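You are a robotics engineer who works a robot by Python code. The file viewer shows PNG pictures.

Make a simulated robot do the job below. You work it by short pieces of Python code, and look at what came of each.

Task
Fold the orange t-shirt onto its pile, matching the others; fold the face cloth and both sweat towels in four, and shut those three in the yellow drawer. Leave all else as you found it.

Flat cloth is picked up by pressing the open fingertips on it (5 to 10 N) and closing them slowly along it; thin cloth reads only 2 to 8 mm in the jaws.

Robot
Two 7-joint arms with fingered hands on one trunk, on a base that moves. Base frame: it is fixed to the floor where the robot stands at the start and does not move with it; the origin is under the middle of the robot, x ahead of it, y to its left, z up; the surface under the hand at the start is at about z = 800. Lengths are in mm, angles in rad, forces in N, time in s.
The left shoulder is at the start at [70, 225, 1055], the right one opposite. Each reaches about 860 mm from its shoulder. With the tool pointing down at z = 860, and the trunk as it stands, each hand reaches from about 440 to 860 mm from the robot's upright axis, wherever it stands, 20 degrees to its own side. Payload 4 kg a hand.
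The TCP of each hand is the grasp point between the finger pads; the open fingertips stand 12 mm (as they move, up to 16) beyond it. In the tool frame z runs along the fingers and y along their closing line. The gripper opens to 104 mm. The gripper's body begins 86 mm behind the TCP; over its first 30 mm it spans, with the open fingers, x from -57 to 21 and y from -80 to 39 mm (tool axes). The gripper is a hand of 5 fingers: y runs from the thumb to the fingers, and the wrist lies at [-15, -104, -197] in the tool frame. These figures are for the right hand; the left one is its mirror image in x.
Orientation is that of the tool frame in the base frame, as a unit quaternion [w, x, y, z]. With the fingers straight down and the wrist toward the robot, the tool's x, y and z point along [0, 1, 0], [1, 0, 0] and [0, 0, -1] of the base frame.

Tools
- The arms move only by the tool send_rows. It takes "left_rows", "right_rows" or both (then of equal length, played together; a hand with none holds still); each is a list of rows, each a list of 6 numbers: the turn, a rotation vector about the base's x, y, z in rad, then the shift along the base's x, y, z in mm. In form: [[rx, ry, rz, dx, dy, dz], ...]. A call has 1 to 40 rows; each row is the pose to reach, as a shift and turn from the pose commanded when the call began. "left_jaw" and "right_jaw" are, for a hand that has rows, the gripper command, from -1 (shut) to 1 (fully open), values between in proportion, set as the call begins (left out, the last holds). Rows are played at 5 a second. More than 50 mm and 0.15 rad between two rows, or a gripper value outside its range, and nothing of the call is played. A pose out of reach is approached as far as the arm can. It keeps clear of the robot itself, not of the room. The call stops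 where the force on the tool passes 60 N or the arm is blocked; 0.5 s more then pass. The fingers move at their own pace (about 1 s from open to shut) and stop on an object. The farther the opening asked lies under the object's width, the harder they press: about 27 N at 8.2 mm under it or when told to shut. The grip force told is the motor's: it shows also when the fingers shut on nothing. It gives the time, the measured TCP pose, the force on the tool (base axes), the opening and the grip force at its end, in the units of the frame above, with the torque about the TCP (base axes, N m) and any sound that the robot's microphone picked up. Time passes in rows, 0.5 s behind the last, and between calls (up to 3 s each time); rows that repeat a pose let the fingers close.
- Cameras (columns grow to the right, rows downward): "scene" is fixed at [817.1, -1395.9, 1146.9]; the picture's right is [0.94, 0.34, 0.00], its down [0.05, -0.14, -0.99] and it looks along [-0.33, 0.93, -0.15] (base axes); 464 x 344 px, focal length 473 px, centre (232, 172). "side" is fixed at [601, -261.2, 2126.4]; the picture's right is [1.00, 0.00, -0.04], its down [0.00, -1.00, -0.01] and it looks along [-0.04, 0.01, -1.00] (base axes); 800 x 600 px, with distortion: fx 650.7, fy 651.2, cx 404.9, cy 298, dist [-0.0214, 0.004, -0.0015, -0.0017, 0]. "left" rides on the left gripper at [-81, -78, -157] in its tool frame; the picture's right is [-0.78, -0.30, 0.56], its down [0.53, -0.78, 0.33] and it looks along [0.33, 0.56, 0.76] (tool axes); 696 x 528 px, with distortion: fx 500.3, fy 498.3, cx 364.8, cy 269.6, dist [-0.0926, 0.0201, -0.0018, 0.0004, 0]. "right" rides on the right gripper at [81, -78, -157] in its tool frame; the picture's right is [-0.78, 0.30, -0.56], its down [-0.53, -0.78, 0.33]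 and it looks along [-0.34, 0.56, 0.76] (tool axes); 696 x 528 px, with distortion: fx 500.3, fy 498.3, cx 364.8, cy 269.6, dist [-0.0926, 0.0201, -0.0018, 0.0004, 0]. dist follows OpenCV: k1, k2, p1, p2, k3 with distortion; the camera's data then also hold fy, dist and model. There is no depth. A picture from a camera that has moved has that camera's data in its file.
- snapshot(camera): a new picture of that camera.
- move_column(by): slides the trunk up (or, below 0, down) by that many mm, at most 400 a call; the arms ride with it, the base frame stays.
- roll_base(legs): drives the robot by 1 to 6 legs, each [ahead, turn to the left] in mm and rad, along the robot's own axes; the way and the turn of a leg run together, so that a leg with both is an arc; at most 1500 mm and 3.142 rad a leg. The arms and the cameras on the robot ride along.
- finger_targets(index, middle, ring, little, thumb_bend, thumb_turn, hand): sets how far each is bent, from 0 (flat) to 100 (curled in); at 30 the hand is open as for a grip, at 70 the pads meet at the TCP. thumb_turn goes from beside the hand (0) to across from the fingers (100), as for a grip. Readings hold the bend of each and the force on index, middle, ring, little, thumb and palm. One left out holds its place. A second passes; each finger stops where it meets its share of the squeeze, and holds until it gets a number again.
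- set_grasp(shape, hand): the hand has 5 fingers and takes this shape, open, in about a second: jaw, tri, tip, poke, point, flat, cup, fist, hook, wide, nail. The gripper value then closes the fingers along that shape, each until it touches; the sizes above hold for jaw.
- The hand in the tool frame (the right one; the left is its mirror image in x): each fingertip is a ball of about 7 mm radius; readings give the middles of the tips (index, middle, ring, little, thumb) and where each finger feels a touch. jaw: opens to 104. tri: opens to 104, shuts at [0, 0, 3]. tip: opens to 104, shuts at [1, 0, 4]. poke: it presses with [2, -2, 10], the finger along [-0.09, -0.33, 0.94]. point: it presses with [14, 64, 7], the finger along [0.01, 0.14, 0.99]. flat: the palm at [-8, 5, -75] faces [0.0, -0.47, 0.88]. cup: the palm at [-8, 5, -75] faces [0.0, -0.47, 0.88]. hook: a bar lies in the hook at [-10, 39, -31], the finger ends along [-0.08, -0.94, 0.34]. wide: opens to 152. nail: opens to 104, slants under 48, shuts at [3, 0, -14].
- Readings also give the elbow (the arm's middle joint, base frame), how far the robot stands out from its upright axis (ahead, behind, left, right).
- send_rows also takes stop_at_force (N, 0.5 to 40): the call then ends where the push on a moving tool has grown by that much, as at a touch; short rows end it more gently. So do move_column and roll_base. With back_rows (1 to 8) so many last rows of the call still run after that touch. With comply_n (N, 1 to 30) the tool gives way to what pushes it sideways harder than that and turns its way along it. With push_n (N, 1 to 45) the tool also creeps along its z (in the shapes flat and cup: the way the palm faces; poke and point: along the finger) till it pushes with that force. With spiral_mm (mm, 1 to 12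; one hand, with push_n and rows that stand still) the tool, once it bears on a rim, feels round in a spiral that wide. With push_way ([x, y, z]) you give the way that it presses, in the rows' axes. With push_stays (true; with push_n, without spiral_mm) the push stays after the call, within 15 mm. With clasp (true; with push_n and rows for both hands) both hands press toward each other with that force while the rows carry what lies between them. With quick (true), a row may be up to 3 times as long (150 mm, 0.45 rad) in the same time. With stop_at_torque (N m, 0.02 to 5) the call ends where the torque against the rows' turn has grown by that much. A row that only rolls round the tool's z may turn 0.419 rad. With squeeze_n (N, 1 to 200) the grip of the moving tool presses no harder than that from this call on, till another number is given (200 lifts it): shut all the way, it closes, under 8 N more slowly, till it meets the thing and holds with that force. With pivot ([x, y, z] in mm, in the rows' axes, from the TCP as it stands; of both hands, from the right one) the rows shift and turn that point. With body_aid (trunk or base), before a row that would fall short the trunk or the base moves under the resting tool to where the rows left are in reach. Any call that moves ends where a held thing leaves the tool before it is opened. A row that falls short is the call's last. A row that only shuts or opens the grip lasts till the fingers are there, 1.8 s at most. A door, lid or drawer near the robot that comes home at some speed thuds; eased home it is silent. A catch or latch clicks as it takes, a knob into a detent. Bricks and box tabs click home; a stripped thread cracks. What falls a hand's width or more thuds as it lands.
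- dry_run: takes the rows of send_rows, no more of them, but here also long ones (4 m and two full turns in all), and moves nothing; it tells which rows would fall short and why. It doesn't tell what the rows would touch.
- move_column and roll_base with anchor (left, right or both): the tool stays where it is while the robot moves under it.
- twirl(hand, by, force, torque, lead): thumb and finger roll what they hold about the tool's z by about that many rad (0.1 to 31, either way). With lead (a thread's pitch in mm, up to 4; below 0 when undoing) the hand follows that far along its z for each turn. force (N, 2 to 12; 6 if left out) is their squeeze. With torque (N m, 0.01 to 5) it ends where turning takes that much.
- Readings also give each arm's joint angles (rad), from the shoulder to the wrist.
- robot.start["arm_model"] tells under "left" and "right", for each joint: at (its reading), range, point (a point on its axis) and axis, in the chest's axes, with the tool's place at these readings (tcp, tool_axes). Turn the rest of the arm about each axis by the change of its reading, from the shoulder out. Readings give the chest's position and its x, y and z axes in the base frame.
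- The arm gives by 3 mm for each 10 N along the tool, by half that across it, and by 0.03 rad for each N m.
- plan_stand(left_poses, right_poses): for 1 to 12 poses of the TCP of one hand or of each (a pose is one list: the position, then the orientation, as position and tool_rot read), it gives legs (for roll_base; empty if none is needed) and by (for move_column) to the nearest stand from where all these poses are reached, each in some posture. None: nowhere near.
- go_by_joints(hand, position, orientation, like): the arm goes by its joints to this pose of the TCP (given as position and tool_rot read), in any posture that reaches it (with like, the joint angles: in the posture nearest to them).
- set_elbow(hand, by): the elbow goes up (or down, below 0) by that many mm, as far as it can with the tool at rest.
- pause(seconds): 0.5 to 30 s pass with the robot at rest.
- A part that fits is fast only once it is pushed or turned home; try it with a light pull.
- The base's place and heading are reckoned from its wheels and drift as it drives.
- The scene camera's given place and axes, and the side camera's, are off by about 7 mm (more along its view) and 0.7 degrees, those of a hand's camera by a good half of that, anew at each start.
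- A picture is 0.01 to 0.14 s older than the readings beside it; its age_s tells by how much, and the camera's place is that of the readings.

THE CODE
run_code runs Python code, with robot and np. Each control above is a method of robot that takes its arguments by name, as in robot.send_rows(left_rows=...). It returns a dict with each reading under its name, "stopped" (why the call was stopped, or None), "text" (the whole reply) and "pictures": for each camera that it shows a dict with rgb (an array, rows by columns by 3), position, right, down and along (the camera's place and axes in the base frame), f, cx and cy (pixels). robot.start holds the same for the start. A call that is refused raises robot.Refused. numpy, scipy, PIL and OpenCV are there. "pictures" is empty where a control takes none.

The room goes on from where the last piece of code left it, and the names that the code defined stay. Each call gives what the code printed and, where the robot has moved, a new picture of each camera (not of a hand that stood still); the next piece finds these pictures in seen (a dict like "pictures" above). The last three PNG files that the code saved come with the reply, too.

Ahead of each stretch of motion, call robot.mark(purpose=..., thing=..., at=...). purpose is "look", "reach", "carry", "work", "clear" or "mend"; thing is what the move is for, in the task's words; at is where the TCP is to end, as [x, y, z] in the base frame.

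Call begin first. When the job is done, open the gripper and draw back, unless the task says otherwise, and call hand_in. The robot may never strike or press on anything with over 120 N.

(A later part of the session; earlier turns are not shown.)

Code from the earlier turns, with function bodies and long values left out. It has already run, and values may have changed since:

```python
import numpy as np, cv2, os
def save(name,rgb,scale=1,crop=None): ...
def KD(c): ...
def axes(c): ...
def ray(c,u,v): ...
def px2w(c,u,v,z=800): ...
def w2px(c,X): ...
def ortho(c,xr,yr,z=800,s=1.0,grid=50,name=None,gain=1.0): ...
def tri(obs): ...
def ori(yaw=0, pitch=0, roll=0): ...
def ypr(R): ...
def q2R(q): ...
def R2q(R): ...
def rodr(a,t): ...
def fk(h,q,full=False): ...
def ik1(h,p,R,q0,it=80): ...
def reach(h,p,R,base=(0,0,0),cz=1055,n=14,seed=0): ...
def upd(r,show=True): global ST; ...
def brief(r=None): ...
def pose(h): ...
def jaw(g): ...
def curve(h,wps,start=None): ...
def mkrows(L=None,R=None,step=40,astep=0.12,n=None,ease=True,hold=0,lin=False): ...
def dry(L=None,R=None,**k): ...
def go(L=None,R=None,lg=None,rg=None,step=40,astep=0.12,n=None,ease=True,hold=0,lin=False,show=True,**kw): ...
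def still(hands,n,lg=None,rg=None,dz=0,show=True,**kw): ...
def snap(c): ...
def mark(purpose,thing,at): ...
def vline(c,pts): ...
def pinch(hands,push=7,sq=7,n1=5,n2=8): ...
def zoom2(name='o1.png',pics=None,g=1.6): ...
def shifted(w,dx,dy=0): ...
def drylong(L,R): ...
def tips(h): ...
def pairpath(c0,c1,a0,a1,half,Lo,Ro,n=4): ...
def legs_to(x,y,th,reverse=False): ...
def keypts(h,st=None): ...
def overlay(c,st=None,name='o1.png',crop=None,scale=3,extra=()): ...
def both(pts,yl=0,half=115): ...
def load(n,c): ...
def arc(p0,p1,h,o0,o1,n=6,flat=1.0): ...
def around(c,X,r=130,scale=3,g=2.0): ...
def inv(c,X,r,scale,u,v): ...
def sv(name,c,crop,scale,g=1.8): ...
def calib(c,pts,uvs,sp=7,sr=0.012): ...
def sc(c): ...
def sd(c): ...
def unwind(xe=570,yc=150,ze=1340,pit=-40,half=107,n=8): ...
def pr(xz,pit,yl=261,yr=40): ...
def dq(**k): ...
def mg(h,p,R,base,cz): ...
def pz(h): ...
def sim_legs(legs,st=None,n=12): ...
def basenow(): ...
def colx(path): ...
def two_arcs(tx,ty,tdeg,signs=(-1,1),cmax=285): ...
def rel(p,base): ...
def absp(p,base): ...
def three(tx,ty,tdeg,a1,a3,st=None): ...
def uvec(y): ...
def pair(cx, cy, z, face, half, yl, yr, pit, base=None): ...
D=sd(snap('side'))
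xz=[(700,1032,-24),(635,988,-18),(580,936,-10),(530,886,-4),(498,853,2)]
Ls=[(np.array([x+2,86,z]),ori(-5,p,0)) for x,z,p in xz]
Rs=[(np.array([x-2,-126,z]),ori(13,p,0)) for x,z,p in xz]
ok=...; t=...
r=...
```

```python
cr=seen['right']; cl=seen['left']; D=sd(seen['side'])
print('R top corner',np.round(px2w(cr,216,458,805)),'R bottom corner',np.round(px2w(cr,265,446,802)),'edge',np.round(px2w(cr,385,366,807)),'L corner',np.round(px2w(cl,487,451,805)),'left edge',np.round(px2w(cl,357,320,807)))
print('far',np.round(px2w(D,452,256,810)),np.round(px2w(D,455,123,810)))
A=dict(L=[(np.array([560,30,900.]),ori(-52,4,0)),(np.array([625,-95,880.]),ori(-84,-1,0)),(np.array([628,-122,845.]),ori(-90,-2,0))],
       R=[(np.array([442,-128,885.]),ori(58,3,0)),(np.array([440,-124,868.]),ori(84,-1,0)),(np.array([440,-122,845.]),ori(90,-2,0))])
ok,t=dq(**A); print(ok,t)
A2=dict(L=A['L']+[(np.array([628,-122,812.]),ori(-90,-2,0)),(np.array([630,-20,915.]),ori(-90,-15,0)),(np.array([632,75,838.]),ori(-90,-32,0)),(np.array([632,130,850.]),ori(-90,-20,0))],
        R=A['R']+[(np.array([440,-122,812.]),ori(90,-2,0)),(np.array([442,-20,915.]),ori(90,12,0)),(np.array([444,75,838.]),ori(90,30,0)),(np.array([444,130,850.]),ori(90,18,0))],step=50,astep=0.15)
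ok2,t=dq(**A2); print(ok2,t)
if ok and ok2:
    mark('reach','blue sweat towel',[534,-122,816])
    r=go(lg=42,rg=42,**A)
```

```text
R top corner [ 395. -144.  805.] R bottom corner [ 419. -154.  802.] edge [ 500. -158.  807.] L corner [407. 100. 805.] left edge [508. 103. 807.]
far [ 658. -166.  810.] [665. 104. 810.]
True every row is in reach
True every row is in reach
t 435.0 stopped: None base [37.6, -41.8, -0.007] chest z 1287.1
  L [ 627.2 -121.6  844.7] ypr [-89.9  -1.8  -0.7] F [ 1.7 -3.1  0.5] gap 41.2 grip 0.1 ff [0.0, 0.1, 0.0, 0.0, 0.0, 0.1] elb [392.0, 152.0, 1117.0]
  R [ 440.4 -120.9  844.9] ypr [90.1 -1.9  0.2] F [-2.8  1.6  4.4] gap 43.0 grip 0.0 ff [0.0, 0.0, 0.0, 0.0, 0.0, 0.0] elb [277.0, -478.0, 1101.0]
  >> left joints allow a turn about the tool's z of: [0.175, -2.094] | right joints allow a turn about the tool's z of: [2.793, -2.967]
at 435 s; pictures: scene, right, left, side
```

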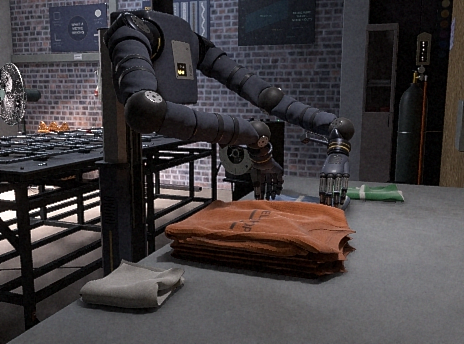

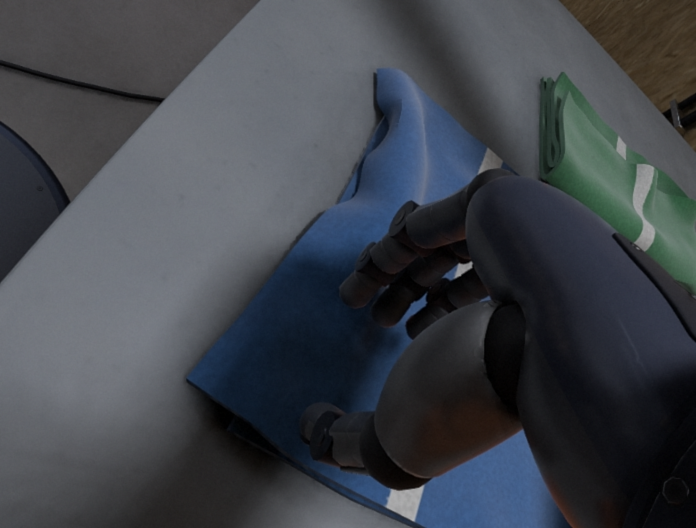

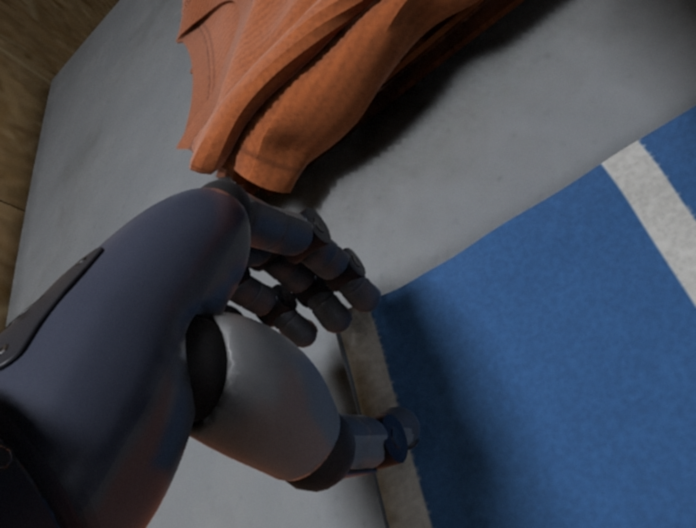

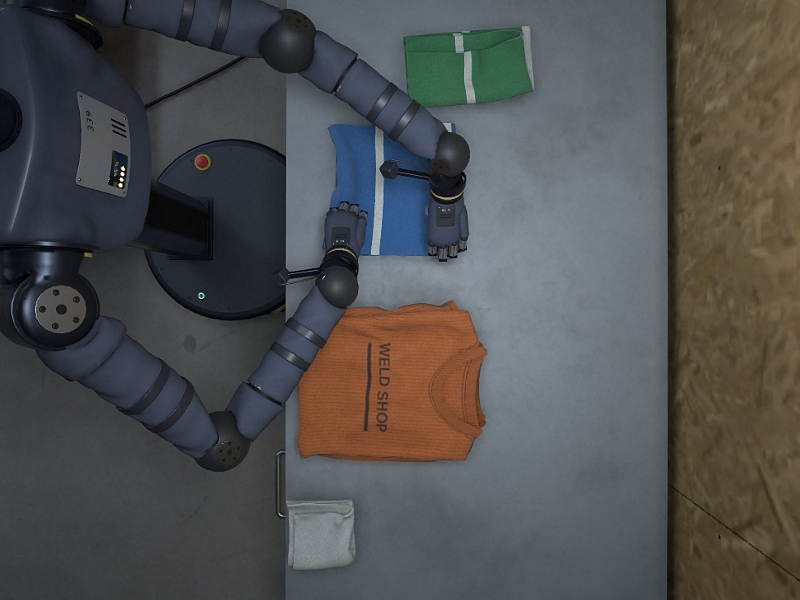

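```python
cr=seen['right']; cl=seen['left']
print('R top corner',np.round(px2w(cr,187,379,805)),'top edge',np.round(px2w(cr,240,417,807)),np.round(px2w(cr,290,459,807)),np.round(px2w(cr,400,514,807)),'bottom corner',np.round(px2w(cr,227,431,803)))
print('L edge',np.round(px2w(cl,385,294,808)),np.round(px2w(cl,470,247,807)),np.round(px2w(cl,620,152,807)),'apex',np.round(px2w(cl,338,337,810)),np.round(px2w(cl,383,510,810)))
print(np.round(tips('right'))); print(np.round(tips('left')))
sv('o1.png',cr,(160,330,440,528),3.4,g=2.6)
```

```text
R top corner [ 390. -146.  805.] top edge [ 416. -150.  807.] [ 442. -156.  807.] [ 502. -157.  807.] bottom corner [ 414. -156.  803.]
L edge [ 627. -167.  808.] [ 579. -164.  807.] [ 505. -164.  807.] apex [ 658. -159.  810.] [661. -76. 810.]
[[ 434.  -92.  842.]
 [ 451.  -93.  842.]
 [ 467.  -92.  846.]
 [ 483.  -90.  858.]
 [ 440. -150.  841.]]
[[ 621. -151.  842.]
 [ 638. -149.  842.]
 [ 654. -151.  844.]
 [ 669. -152.  858.]
 [ 627.  -94.  841.]]
at 435 s; pictures: o1.png
```

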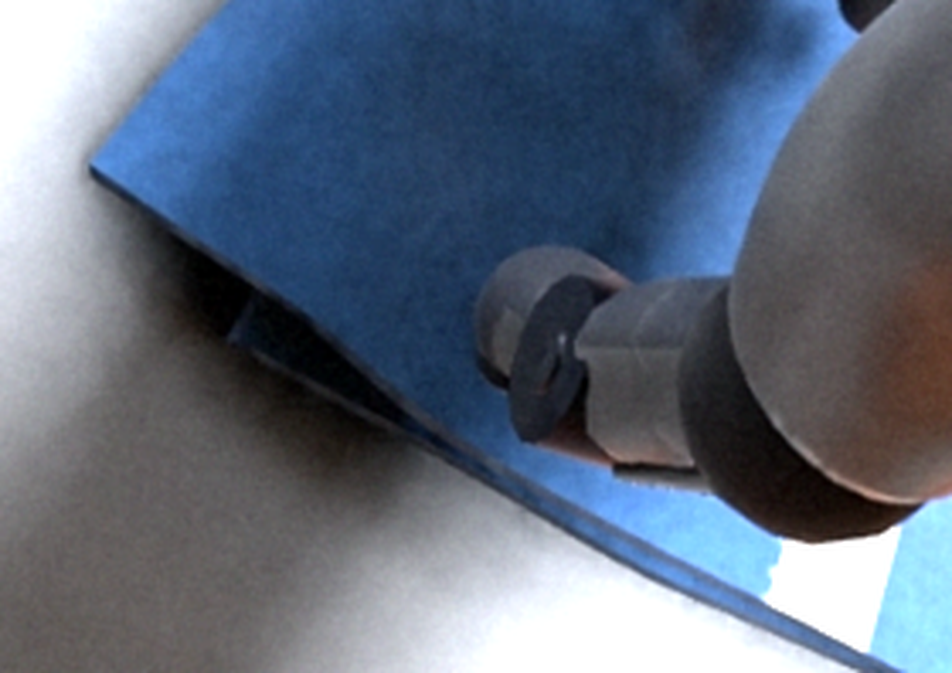

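```python
r=go(L=[(np.array([624,-132,822.]),ori(-90,-2,0))],R=[(np.array([439,-123,822.]),ori(90,-2,0))],step=12)
r=pinch(['left','right'],push=10,sq=7); pz('left'); pz('right')
sv('o3.png',snap('right'),(180,250,520,528),3,g=2.6)
mark('work','blue sweat towel',[538,70,838])
r=go(L=[(np.array([625,-116,862.]),ori(-90,-6,0))],R=[(np.array([440,-108,862.]),ori(90,2,0))],step=10,squeeze_n=14); pz('left'); pz('right')
sv('o1.png',snap('right'),(150,250,520,528),3,g=2.6); sv('o2.png',snap('scene'),(250,150,390,220),7)
```

```text
t 436.3 stopped: None base [37.6, -41.8, -0.007] chest z 1286.8
  L [ 624.5 -132.2  822.2] ypr [-90.   -1.9   0.3] F [ 3.2 -1.5  3.6] gap 41.2 grip 0.0 ff [0.0, 0.0, 0.0, 0.0, 0.1, 0.1] elb [392.0, 138.0, 1121.0]
  R [ 438.7 -124.2  822.3] ypr [90.1 -2.1 -0.2] F [-3.1  3.2  3.9] gap 43.0 grip 0.1 ff [0.0, 0.0, 0.1, 0.0, 0.1, 0.0] elb [272.0, -476.0, 1093.0]
  >> left joints allow a turn about the tool's z of: [0.0, -0.349] | right joints allow a turn about the tool's z of: [2.793, -2.967]
t 440.1 stopped: None base [37.5, -41.8, -0.007] chest z 1286.8
  L [ 624.2 -133.6  817.1] ypr [-90.   -1.9   0.5] F [-0.6 -0.6  9.3] gap 1.2 grip 7.3 ff [0.0, 0.1, 0.1, 0.0, 0.0, 0.0] elb [391.0, 128.0, 1121.0]
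  R [ 438.8 -122.1  818.7] ypr [90.1 -2.2 -0.3] F [-3.3  3.3  9.8] gap 0.0 grip 6.8 ff [0.0, 0.0, 0.1, 0.0, 0.1, 0.1] elb [272.0, -473.0, 1091.0]
  >> left joints allow a turn about the tool's z of: [0.0, -0.349] | right joints allow a turn about the tool's z of: [2.793, -2.967]
   tips z [813.6 813.6 816.7 829.  812.7] y [-137. -137. -134. -136. -114.] TCP [ 624.2 -133.6  817.1]
   tips z [814.4 815.  819.1 831.5 813.9] y [-120. -117. -123. -120. -138.] TCP [ 438.8 -122.1  818.7]
t 441.9 stopped: None base [37.6, -41.8, -0.007] chest z 1286.9
  L [ 625.3 -114.7  857.5] ypr [-89.9  -6.2  -0.1] F [ 1.4 -1.6  1.9] gap 0.0 grip 13.5 ff [0.0, 0.0, 0.0, 0.1, 0.0, 0.1] elb [399.0, 188.0, 1125.0]
  R [ 439.7 -109.4  858.4] ypr [90.   1.9  0.2] F [-3.4  1.7  2.3] gap 0.0 grip 13.9 ff [0.0, 0.0, 0.0, 0.0, 0.1, 0.0] elb [292.0, -467.0, 1102.0]
  >> left joints allow a turn about the tool's z of: [0.175, -0.524] | right joints allow a turn about the tool's z of: [2.618, -2.967]
   tips z [854.6 851.2 857.5 869.1 850.9] y [-117. -117. -116. -116.  -99.] TCP [ 625.3 -114.7  857.5]
   tips z [854.3 853.4 857.5 869.5 855.2] y [-107. -106. -110. -107. -123.] TCP [ 439.7 -109.4  858.4]
at 442 s; pictures: scene, right, left, side, o3.png, o1.png, o2.png
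```

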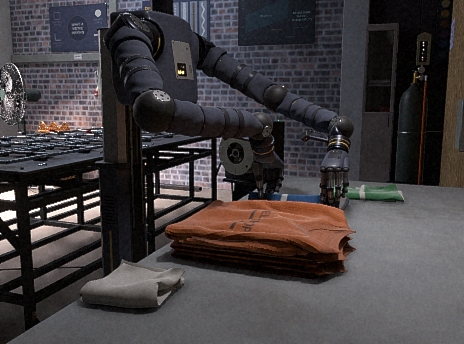

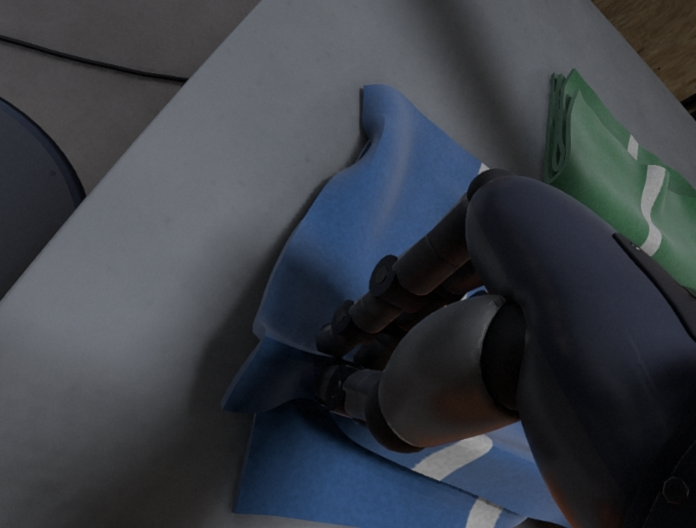

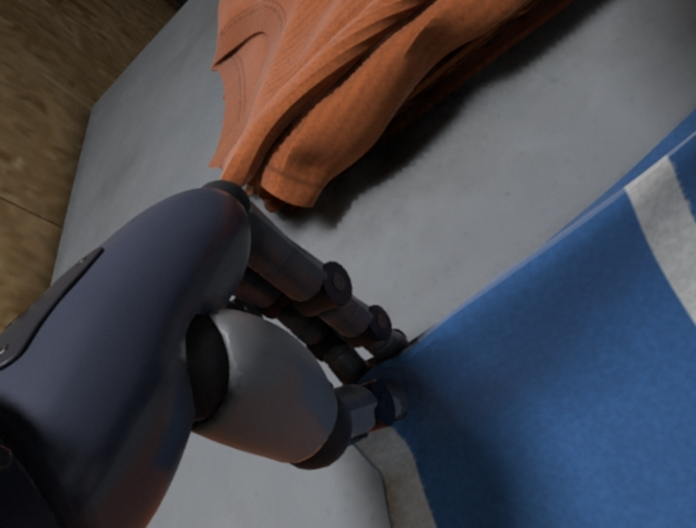

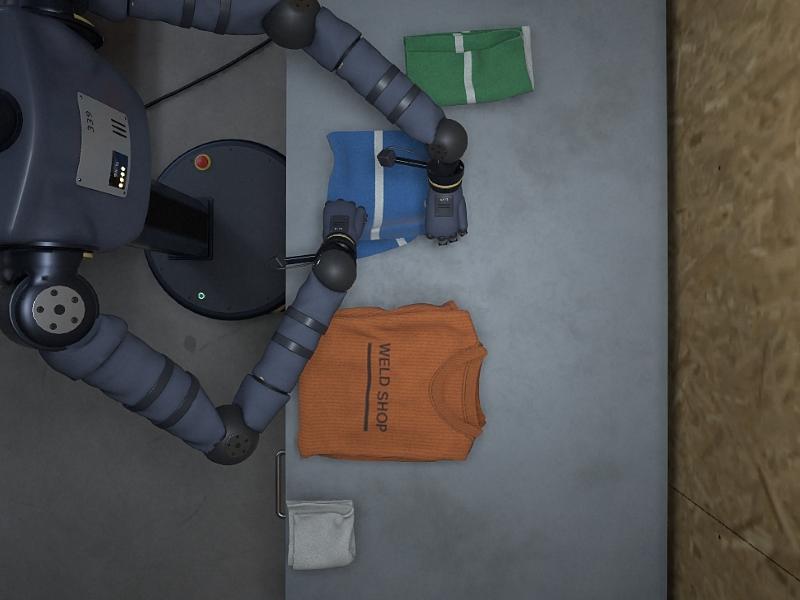

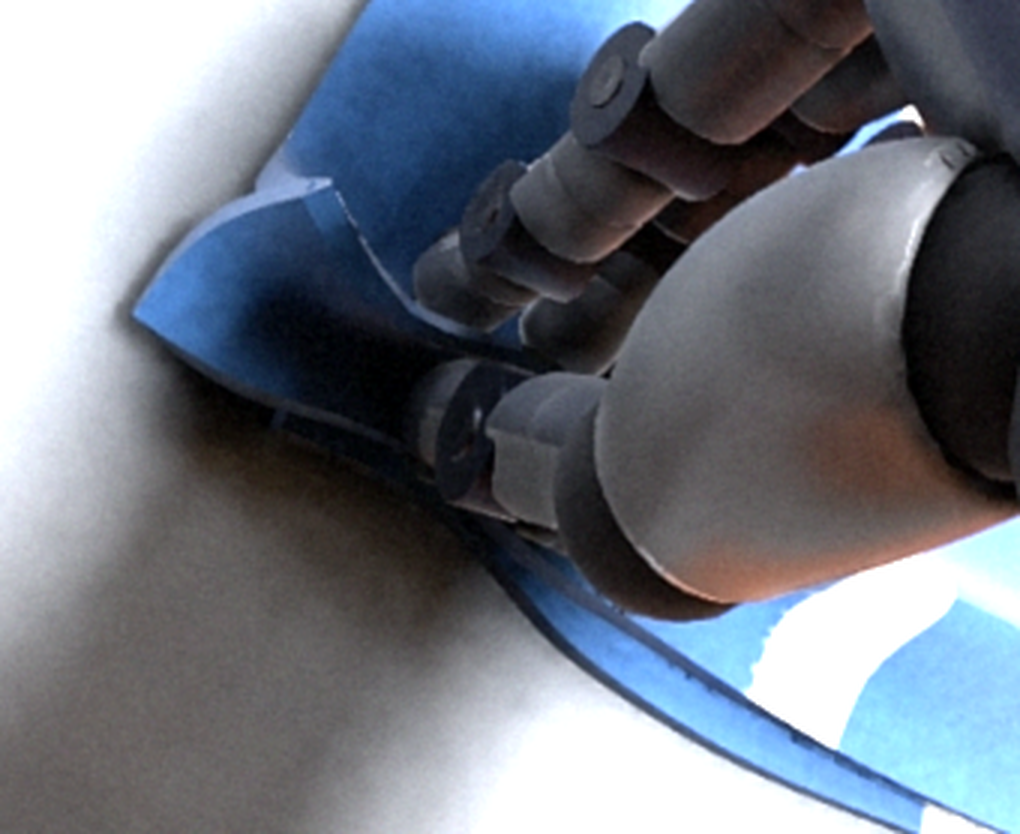

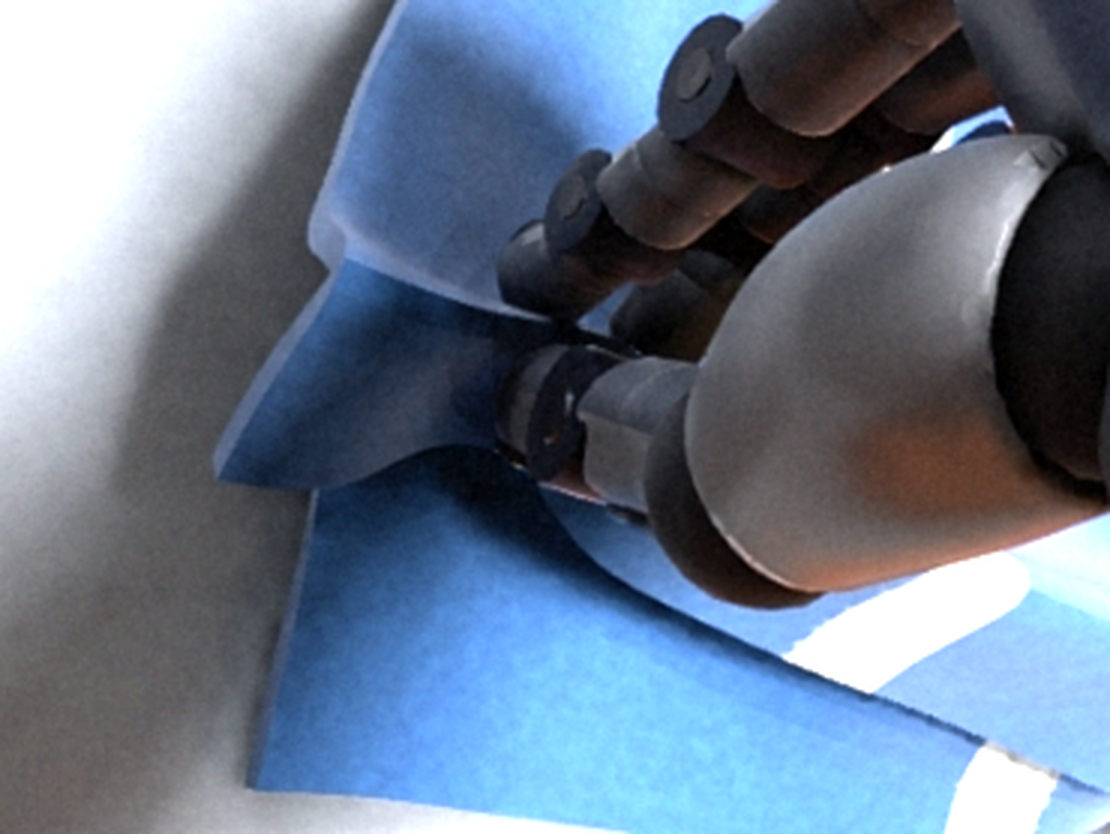

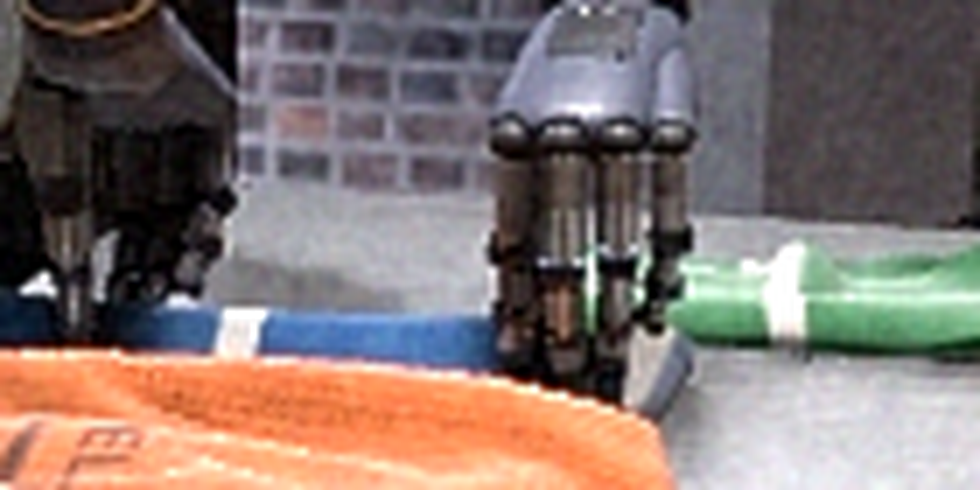

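```python
cr=seen['right']
print('bottom corner',np.round(px2w(cr,234,513,803)),np.round(px2w(cr,350,526,803)),'NL',np.round(px2w(cr,362,88,805)))
mark('mend','blue sweat towel',[440,-138,815])
r=go(R=[(np.array([439,-112,832.]),ori(90,-4,0))],step=10)
r=go(R=[(np.array([439,-118,842.]),ori(90,-6,0))],rg=46,n=3)
cr=snap('right'); sv('o1.png',cr,(150,250,520,528),3,g=2.6); pz('right')
```

```text
bottom corner [ 435. -173.  803.] [ 490. -159.  803.] NL [399.  79. 805.]
t 443.3 stopped: None base [37.6, -41.8, -0.007] chest z 1286.9
  L [ 625.  -115.1  856.9] ypr [-89.9  -6.2  -0.1] F [ 0.3 -2.2  0.7] gap 0.0 grip 13.5 ff [0.0, 0.0, 0.0, 0.0, 0.0, 0.1] elb [399.0, 187.0, 1125.0]
  R [ 440.5 -112.3  832.5] ypr [90.1 -3.7  0.1] F [-2.3  1.3  5. ] gap 0.0 grip 13.9 ff [0.1, 0.0, 0.0, 0.1, 0.0, 0.1] elb [275.0, -472.0, 1091.0]
  >> right joints allow a turn about the tool's z of: [2.793, -2.967]
t 444.4 stopped: None base [37.6, -41.8, -0.007] chest z 1286.9
  L [ 625.4 -115.   857.1] ypr [-89.9  -6.2  -0.1] F [ 1.6 -2.4  0.1] gap 0.0 grip 13.9 ff [0.1, 0.0, 0.0, 0.0, 0.0, 0.0] elb [399.0, 187.0, 1125.0]
  R [ 437.6 -117.8  841.9] ypr [89.8 -6.4 -0.2] F [-2.4  2.4  2. ] gap 44.5 grip 0.1 ff [0.0, 0.0, 0.0, 0.0, 0.0, 0.0] elb [265.0, -483.0, 1095.0]
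  >> right joints allow a turn about the tool's z of: [2.793, -2.967]
   tips z [841.9 840.7 845.  857.3 835.3] y [ -87.  -88.  -87.  -88. -148.] TCP [ 437.6 -117.8  841.9]
at 444 s; pictures: scene, right, side, o1.png
```

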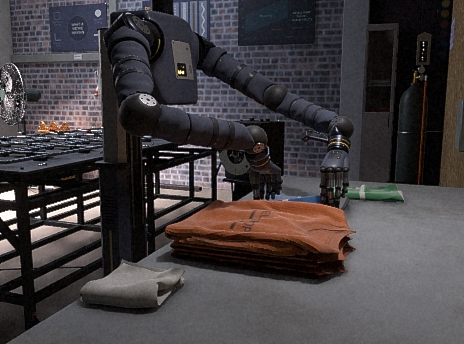

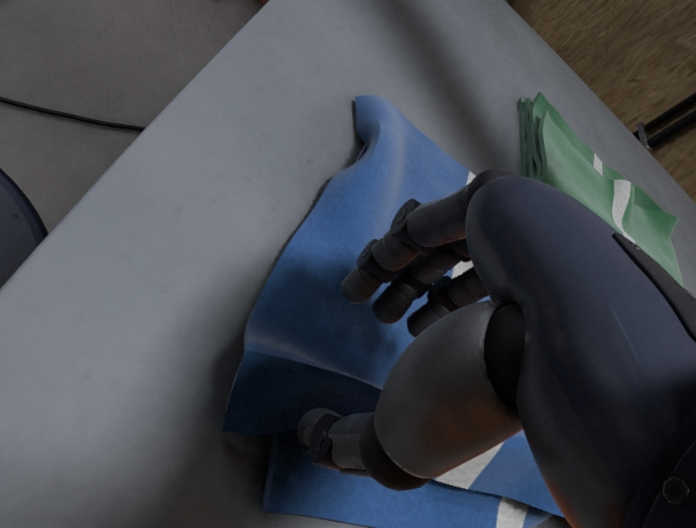

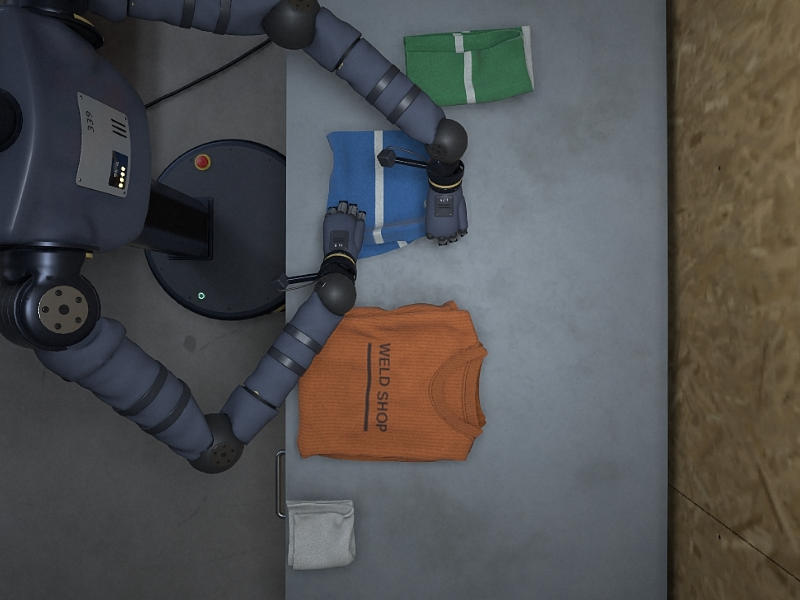

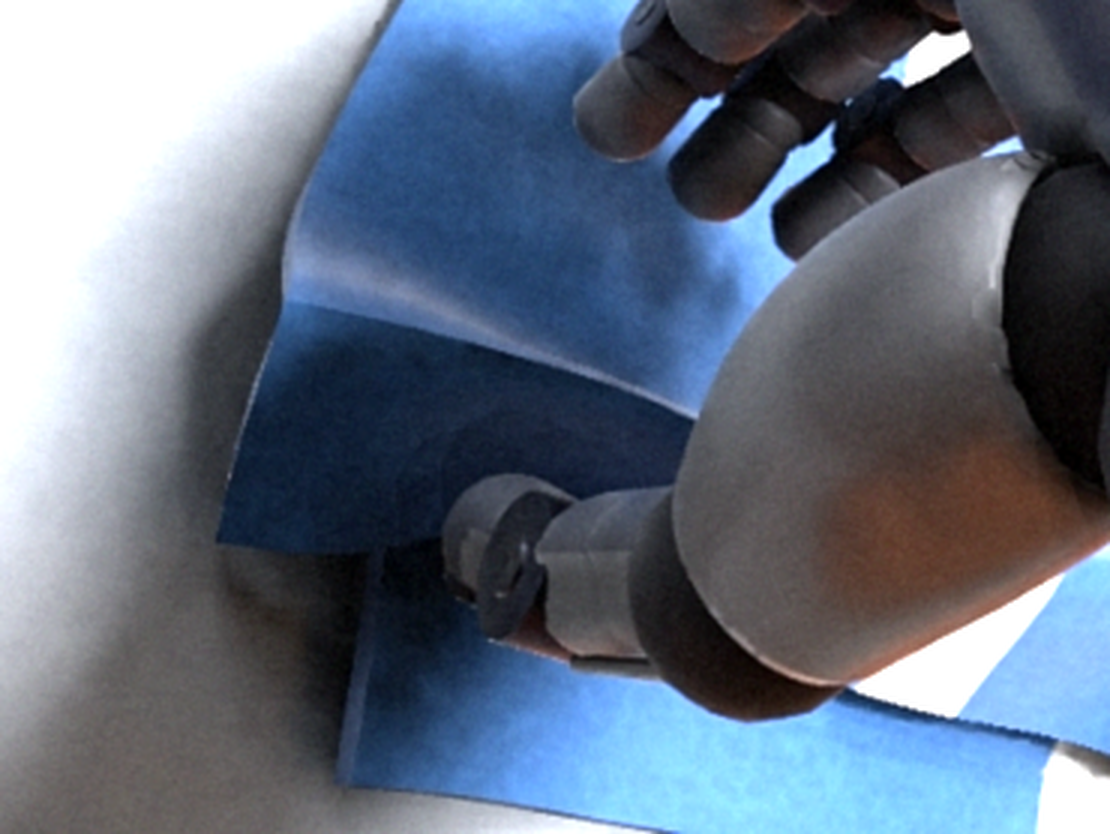

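```python
print(np.round(px2w(cr,273,433,807)),np.round(px2w(cr,262,512,803)),np.round(px2w(cr,340,521,803)))
r=go(R=[(np.array([452,-135,836.]),ori(94,-7,0)),(np.array([454,-136,820.]),ori(94,-7,0))],rg=40,step=9)
r=still(['right'],4,push_n=12,show=False); pz('right')
sv('o3.png',snap('right'),(150,250,520,528),3,g=2.8)
r=still(['right'],2,rg=22,push_n=12,squeeze_n=7,show=False); pz('right')
r=still(['right'],6,rg=0,push_n=12,squeeze_n=7); pz('right')
sv('o2.png',snap('right'),(150,250,520,528),3,g=2.8)
r=go(R=[(np.array([450,-118,860.]),ori(92,1,0))],step=10,squeeze_n=14); pz('right')
sv('o1.png',snap('right'),(150,250,520,528),3,g=2.8)
```

```text
[ 426. -145.  807.] [ 434. -173.  803.] [ 468. -164.  803.]
t 446.1 stopped: None base [37.6, -41.8, -0.007] chest z 1286.9
  L [ 625.2 -115.   857. ] ypr [-89.9  -6.2  -0.1] F [ 1.2 -3.5 -0.4] gap 0.0 grip 13.9 ff [0.0, 0.0, 0.1, 0.1, 0.1, 0.0] elb [399.0, 187.0, 1125.0]
  R [ 454.4 -135.8  819.9] ypr [93.7 -6.9  0. ] F [-3.7  3.   5.3] gap 40.8 grip 0.0 ff [0.1, 0.1, 0.0, 0.1, 0.1, 0.0] elb [268.0, -475.0, 1089.0]
  >> right joints allow a turn about the tool's z of: [2.967, -2.618]
   tips z [817.  816.4 819.7 833.2 811.2] y [-108. -107. -105. -104. -162.] TCP [ 454.9 -135.3  817.4]
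   tips z [815.6 815.3 818.  831.2 812.1] y [-116. -116. -116. -114. -158.] TCP [ 455.3 -135.3  817.4]
t 450.1 stopped: None base [37.6, -41.8, -0.007] chest z 1287.0
  L [ 624.5 -114.9  857.5] ypr [-89.9  -6.3  -0.1] F [ 0.8 -1.7  0.3] gap 0.0 grip 13.8 ff [0.0, 0.0, 0.0, 0.1, 0.1, 0.0] elb [399.0, 187.0, 1125.0]
  R [ 455.3 -133.6  815.1] ypr [93.8 -7.1 -0.2] F [-4.   2.2 13.8] gap 19.0 grip 7.0 ff [0.0, 0.1, 0.0, 0.0, 0.1, 0.0] elb [269.0, -472.0, 1086.0]
  >> right joints allow a turn about the tool's z of: [2.967, -2.618]
   tips z [813.9 813.  816.  828.5 811.2] y [-120. -119. -121. -120. -147.] TCP [ 455.3 -133.6  815.1]
t 452.0 stopped: None base [37.6, -41.8, -0.007] chest z 1286.9
  L [ 625.3 -115.   857.1] ypr [-89.9  -6.2  -0.1] F [ 1.2 -1.3 -0.3] gap 0.0 grip 13.9 ff [0.0, 0.1, 0.1, 0.1, 0.1, 0.0] elb [399.0, 187.0, 1125.0]
  R [ 448.9 -118.9  855. ] ypr [92.   1.2  0.7] F [-3.   1.   1.7] gap 8.0 grip 13.3 ff [0.1, 0.1, 0.0, 0.1, 0.0, 0.0] elb [292.0, -468.0, 1103.0]
  >> right joints allow a turn about the tool's z of: [2.618, -2.793]
   tips z [851.1 851.8 852.9 865.8 854.9] y [-110. -110. -113. -110. -127.] TCP [ 448.9 -118.9  855. ]
at 452 s; pictures: scene, right, side, o3.png, o2.png, o1.png
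```

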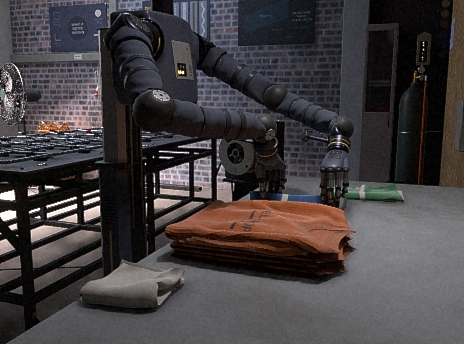

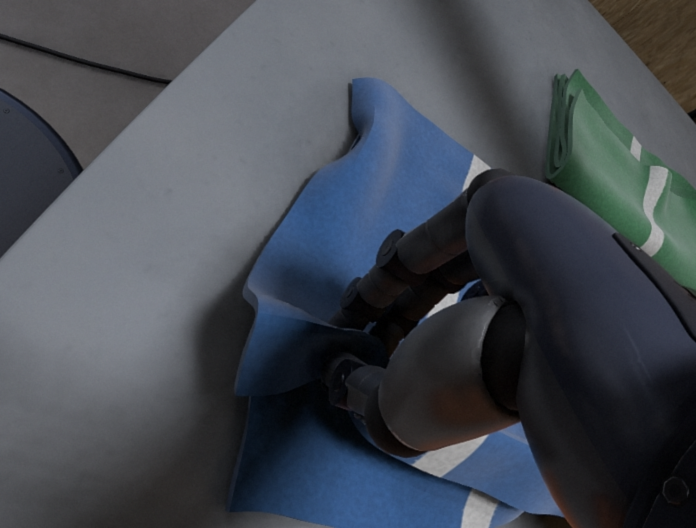

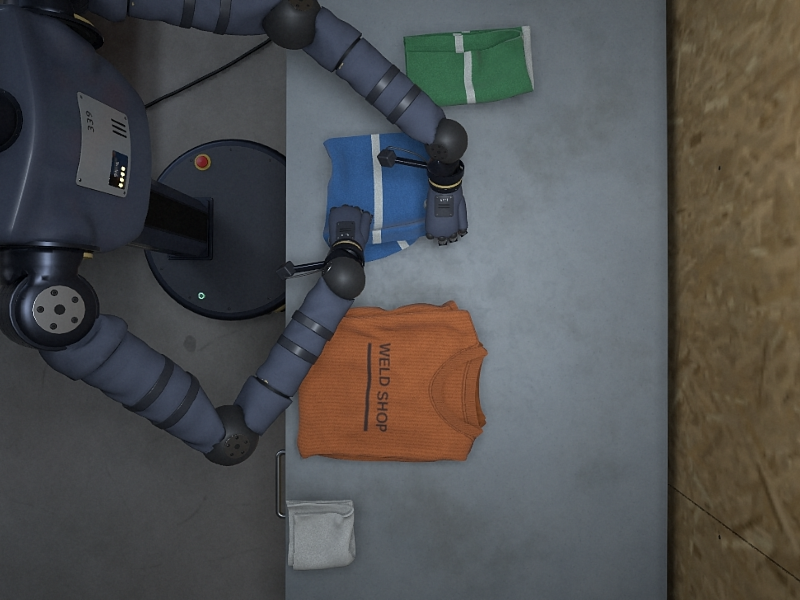

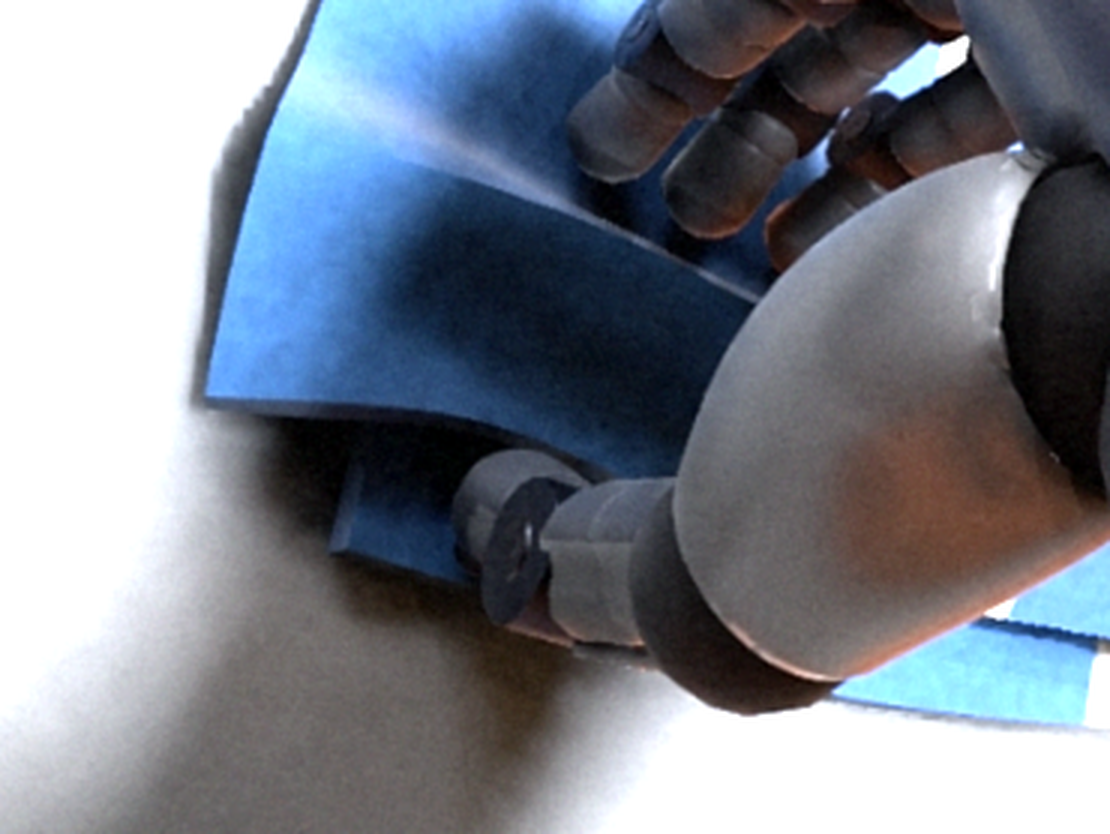

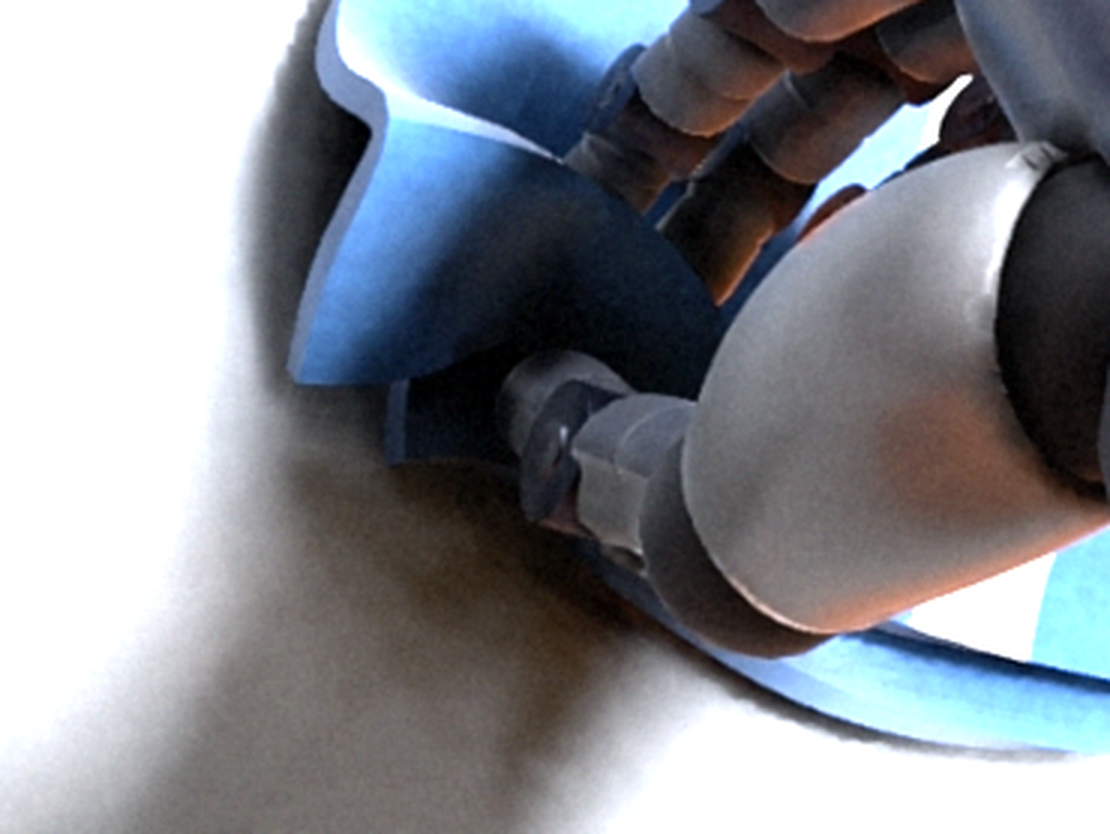

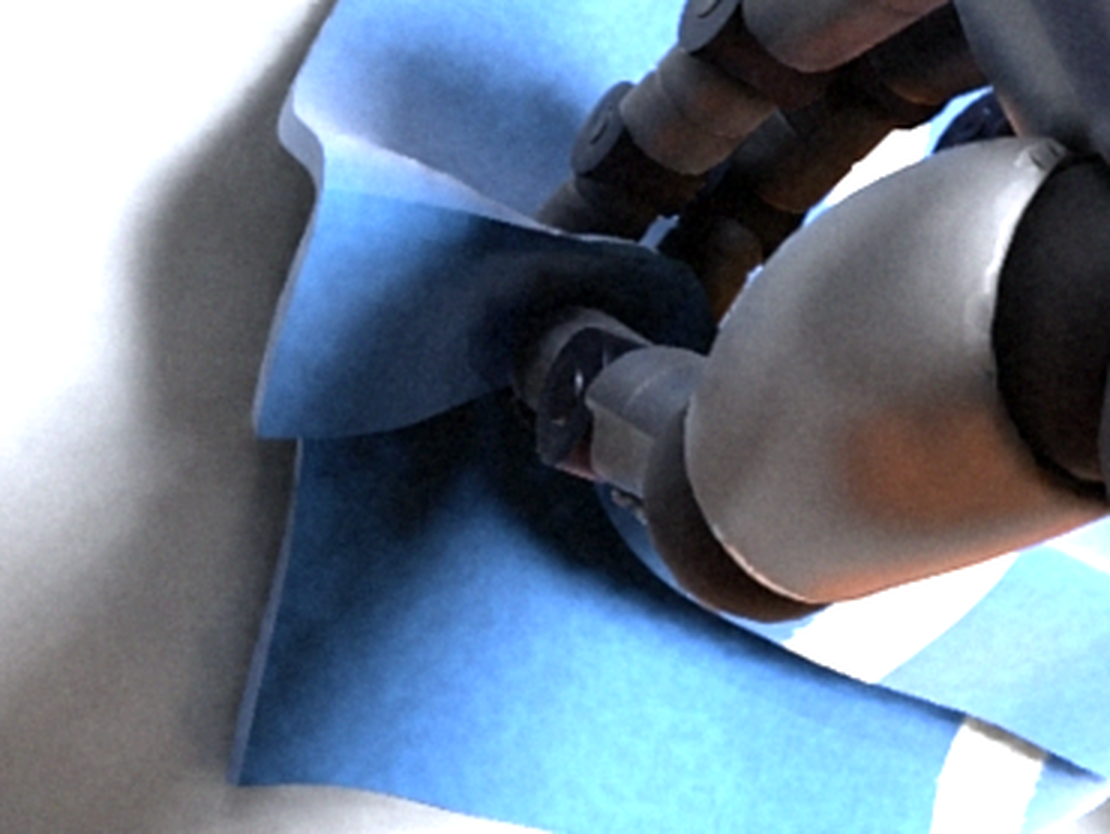

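```python
cr=seen['right']; D=sd(seen['side'])
print('NL',np.round(px2w(cr,352,80,805)),'stripe',np.round(px2w(cr,478,154,808)),'side',np.round(px2w(D,324,140,805)),np.round(px2w(D,375,134,808)),np.round(px2w(D,405,133,808)))
Rw=[((449,-80,892),8),((449,-42,908),15),((449,-8,882),24),((449,18,854),29),((449,28,842),30)]
Lw=[((626,-74,892),-12),((627,-34,908),-18),((628,2,882),-25),((629,30,854),-30),((629,40,842),-32)]
A=dict(L=[(np.array(p,float),ori(-89,a,0)) for p,a in Lw],R=[(np.array(p,float),ori(91,a,0)) for p,a in Rw],step=20)
ok,t=dq(**A); print(ok,t)
if ok:
    mark('work','blue sweat towel',[539,34,842])
    r=go(**A)
    sv('o1.png',snap('side'),(300,100,510,290),5); sv('o2.png',snap('right'),(100,150,600,528),2,g=2.8)
```

```text
NL [393.  67. 805.] stripe [497.  92. 808.] side [397.  73. 805.] [502.  83. 808.] [563.  85. 808.]
True every row is in reach
t 455.1 stopped: None base [37.6, -41.8, -0.007] chest z 1285.9
  L [628.6  39.7 842.1] ypr [-89.5 -31.8  -0. ] F [ 0.8 -2.6  0.2] gap 0.0 grip 13.5 ff [0.0, 0.0, 0.0, 0.1, 0.1, 0.1] elb [362.0, 263.0, 1086.0]
  R [449.2  27.4 841.7] ypr [91.3 30.  -0. ] F [-1.7  0.5  3.6] gap 1.2 grip 14.1 ff [0.0, 0.0, 0.0, 0.0, 0.0, 0.0] elb [381.0, -261.0, 1103.0]
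  >> left joints allow a turn about the tool's z of: [0.175, -0.873] | right joints allow a turn about the tool's z of: [1.745, -0.873]
at 455 s; pictures: scene, right, left, side, o1.png, o2.png
```

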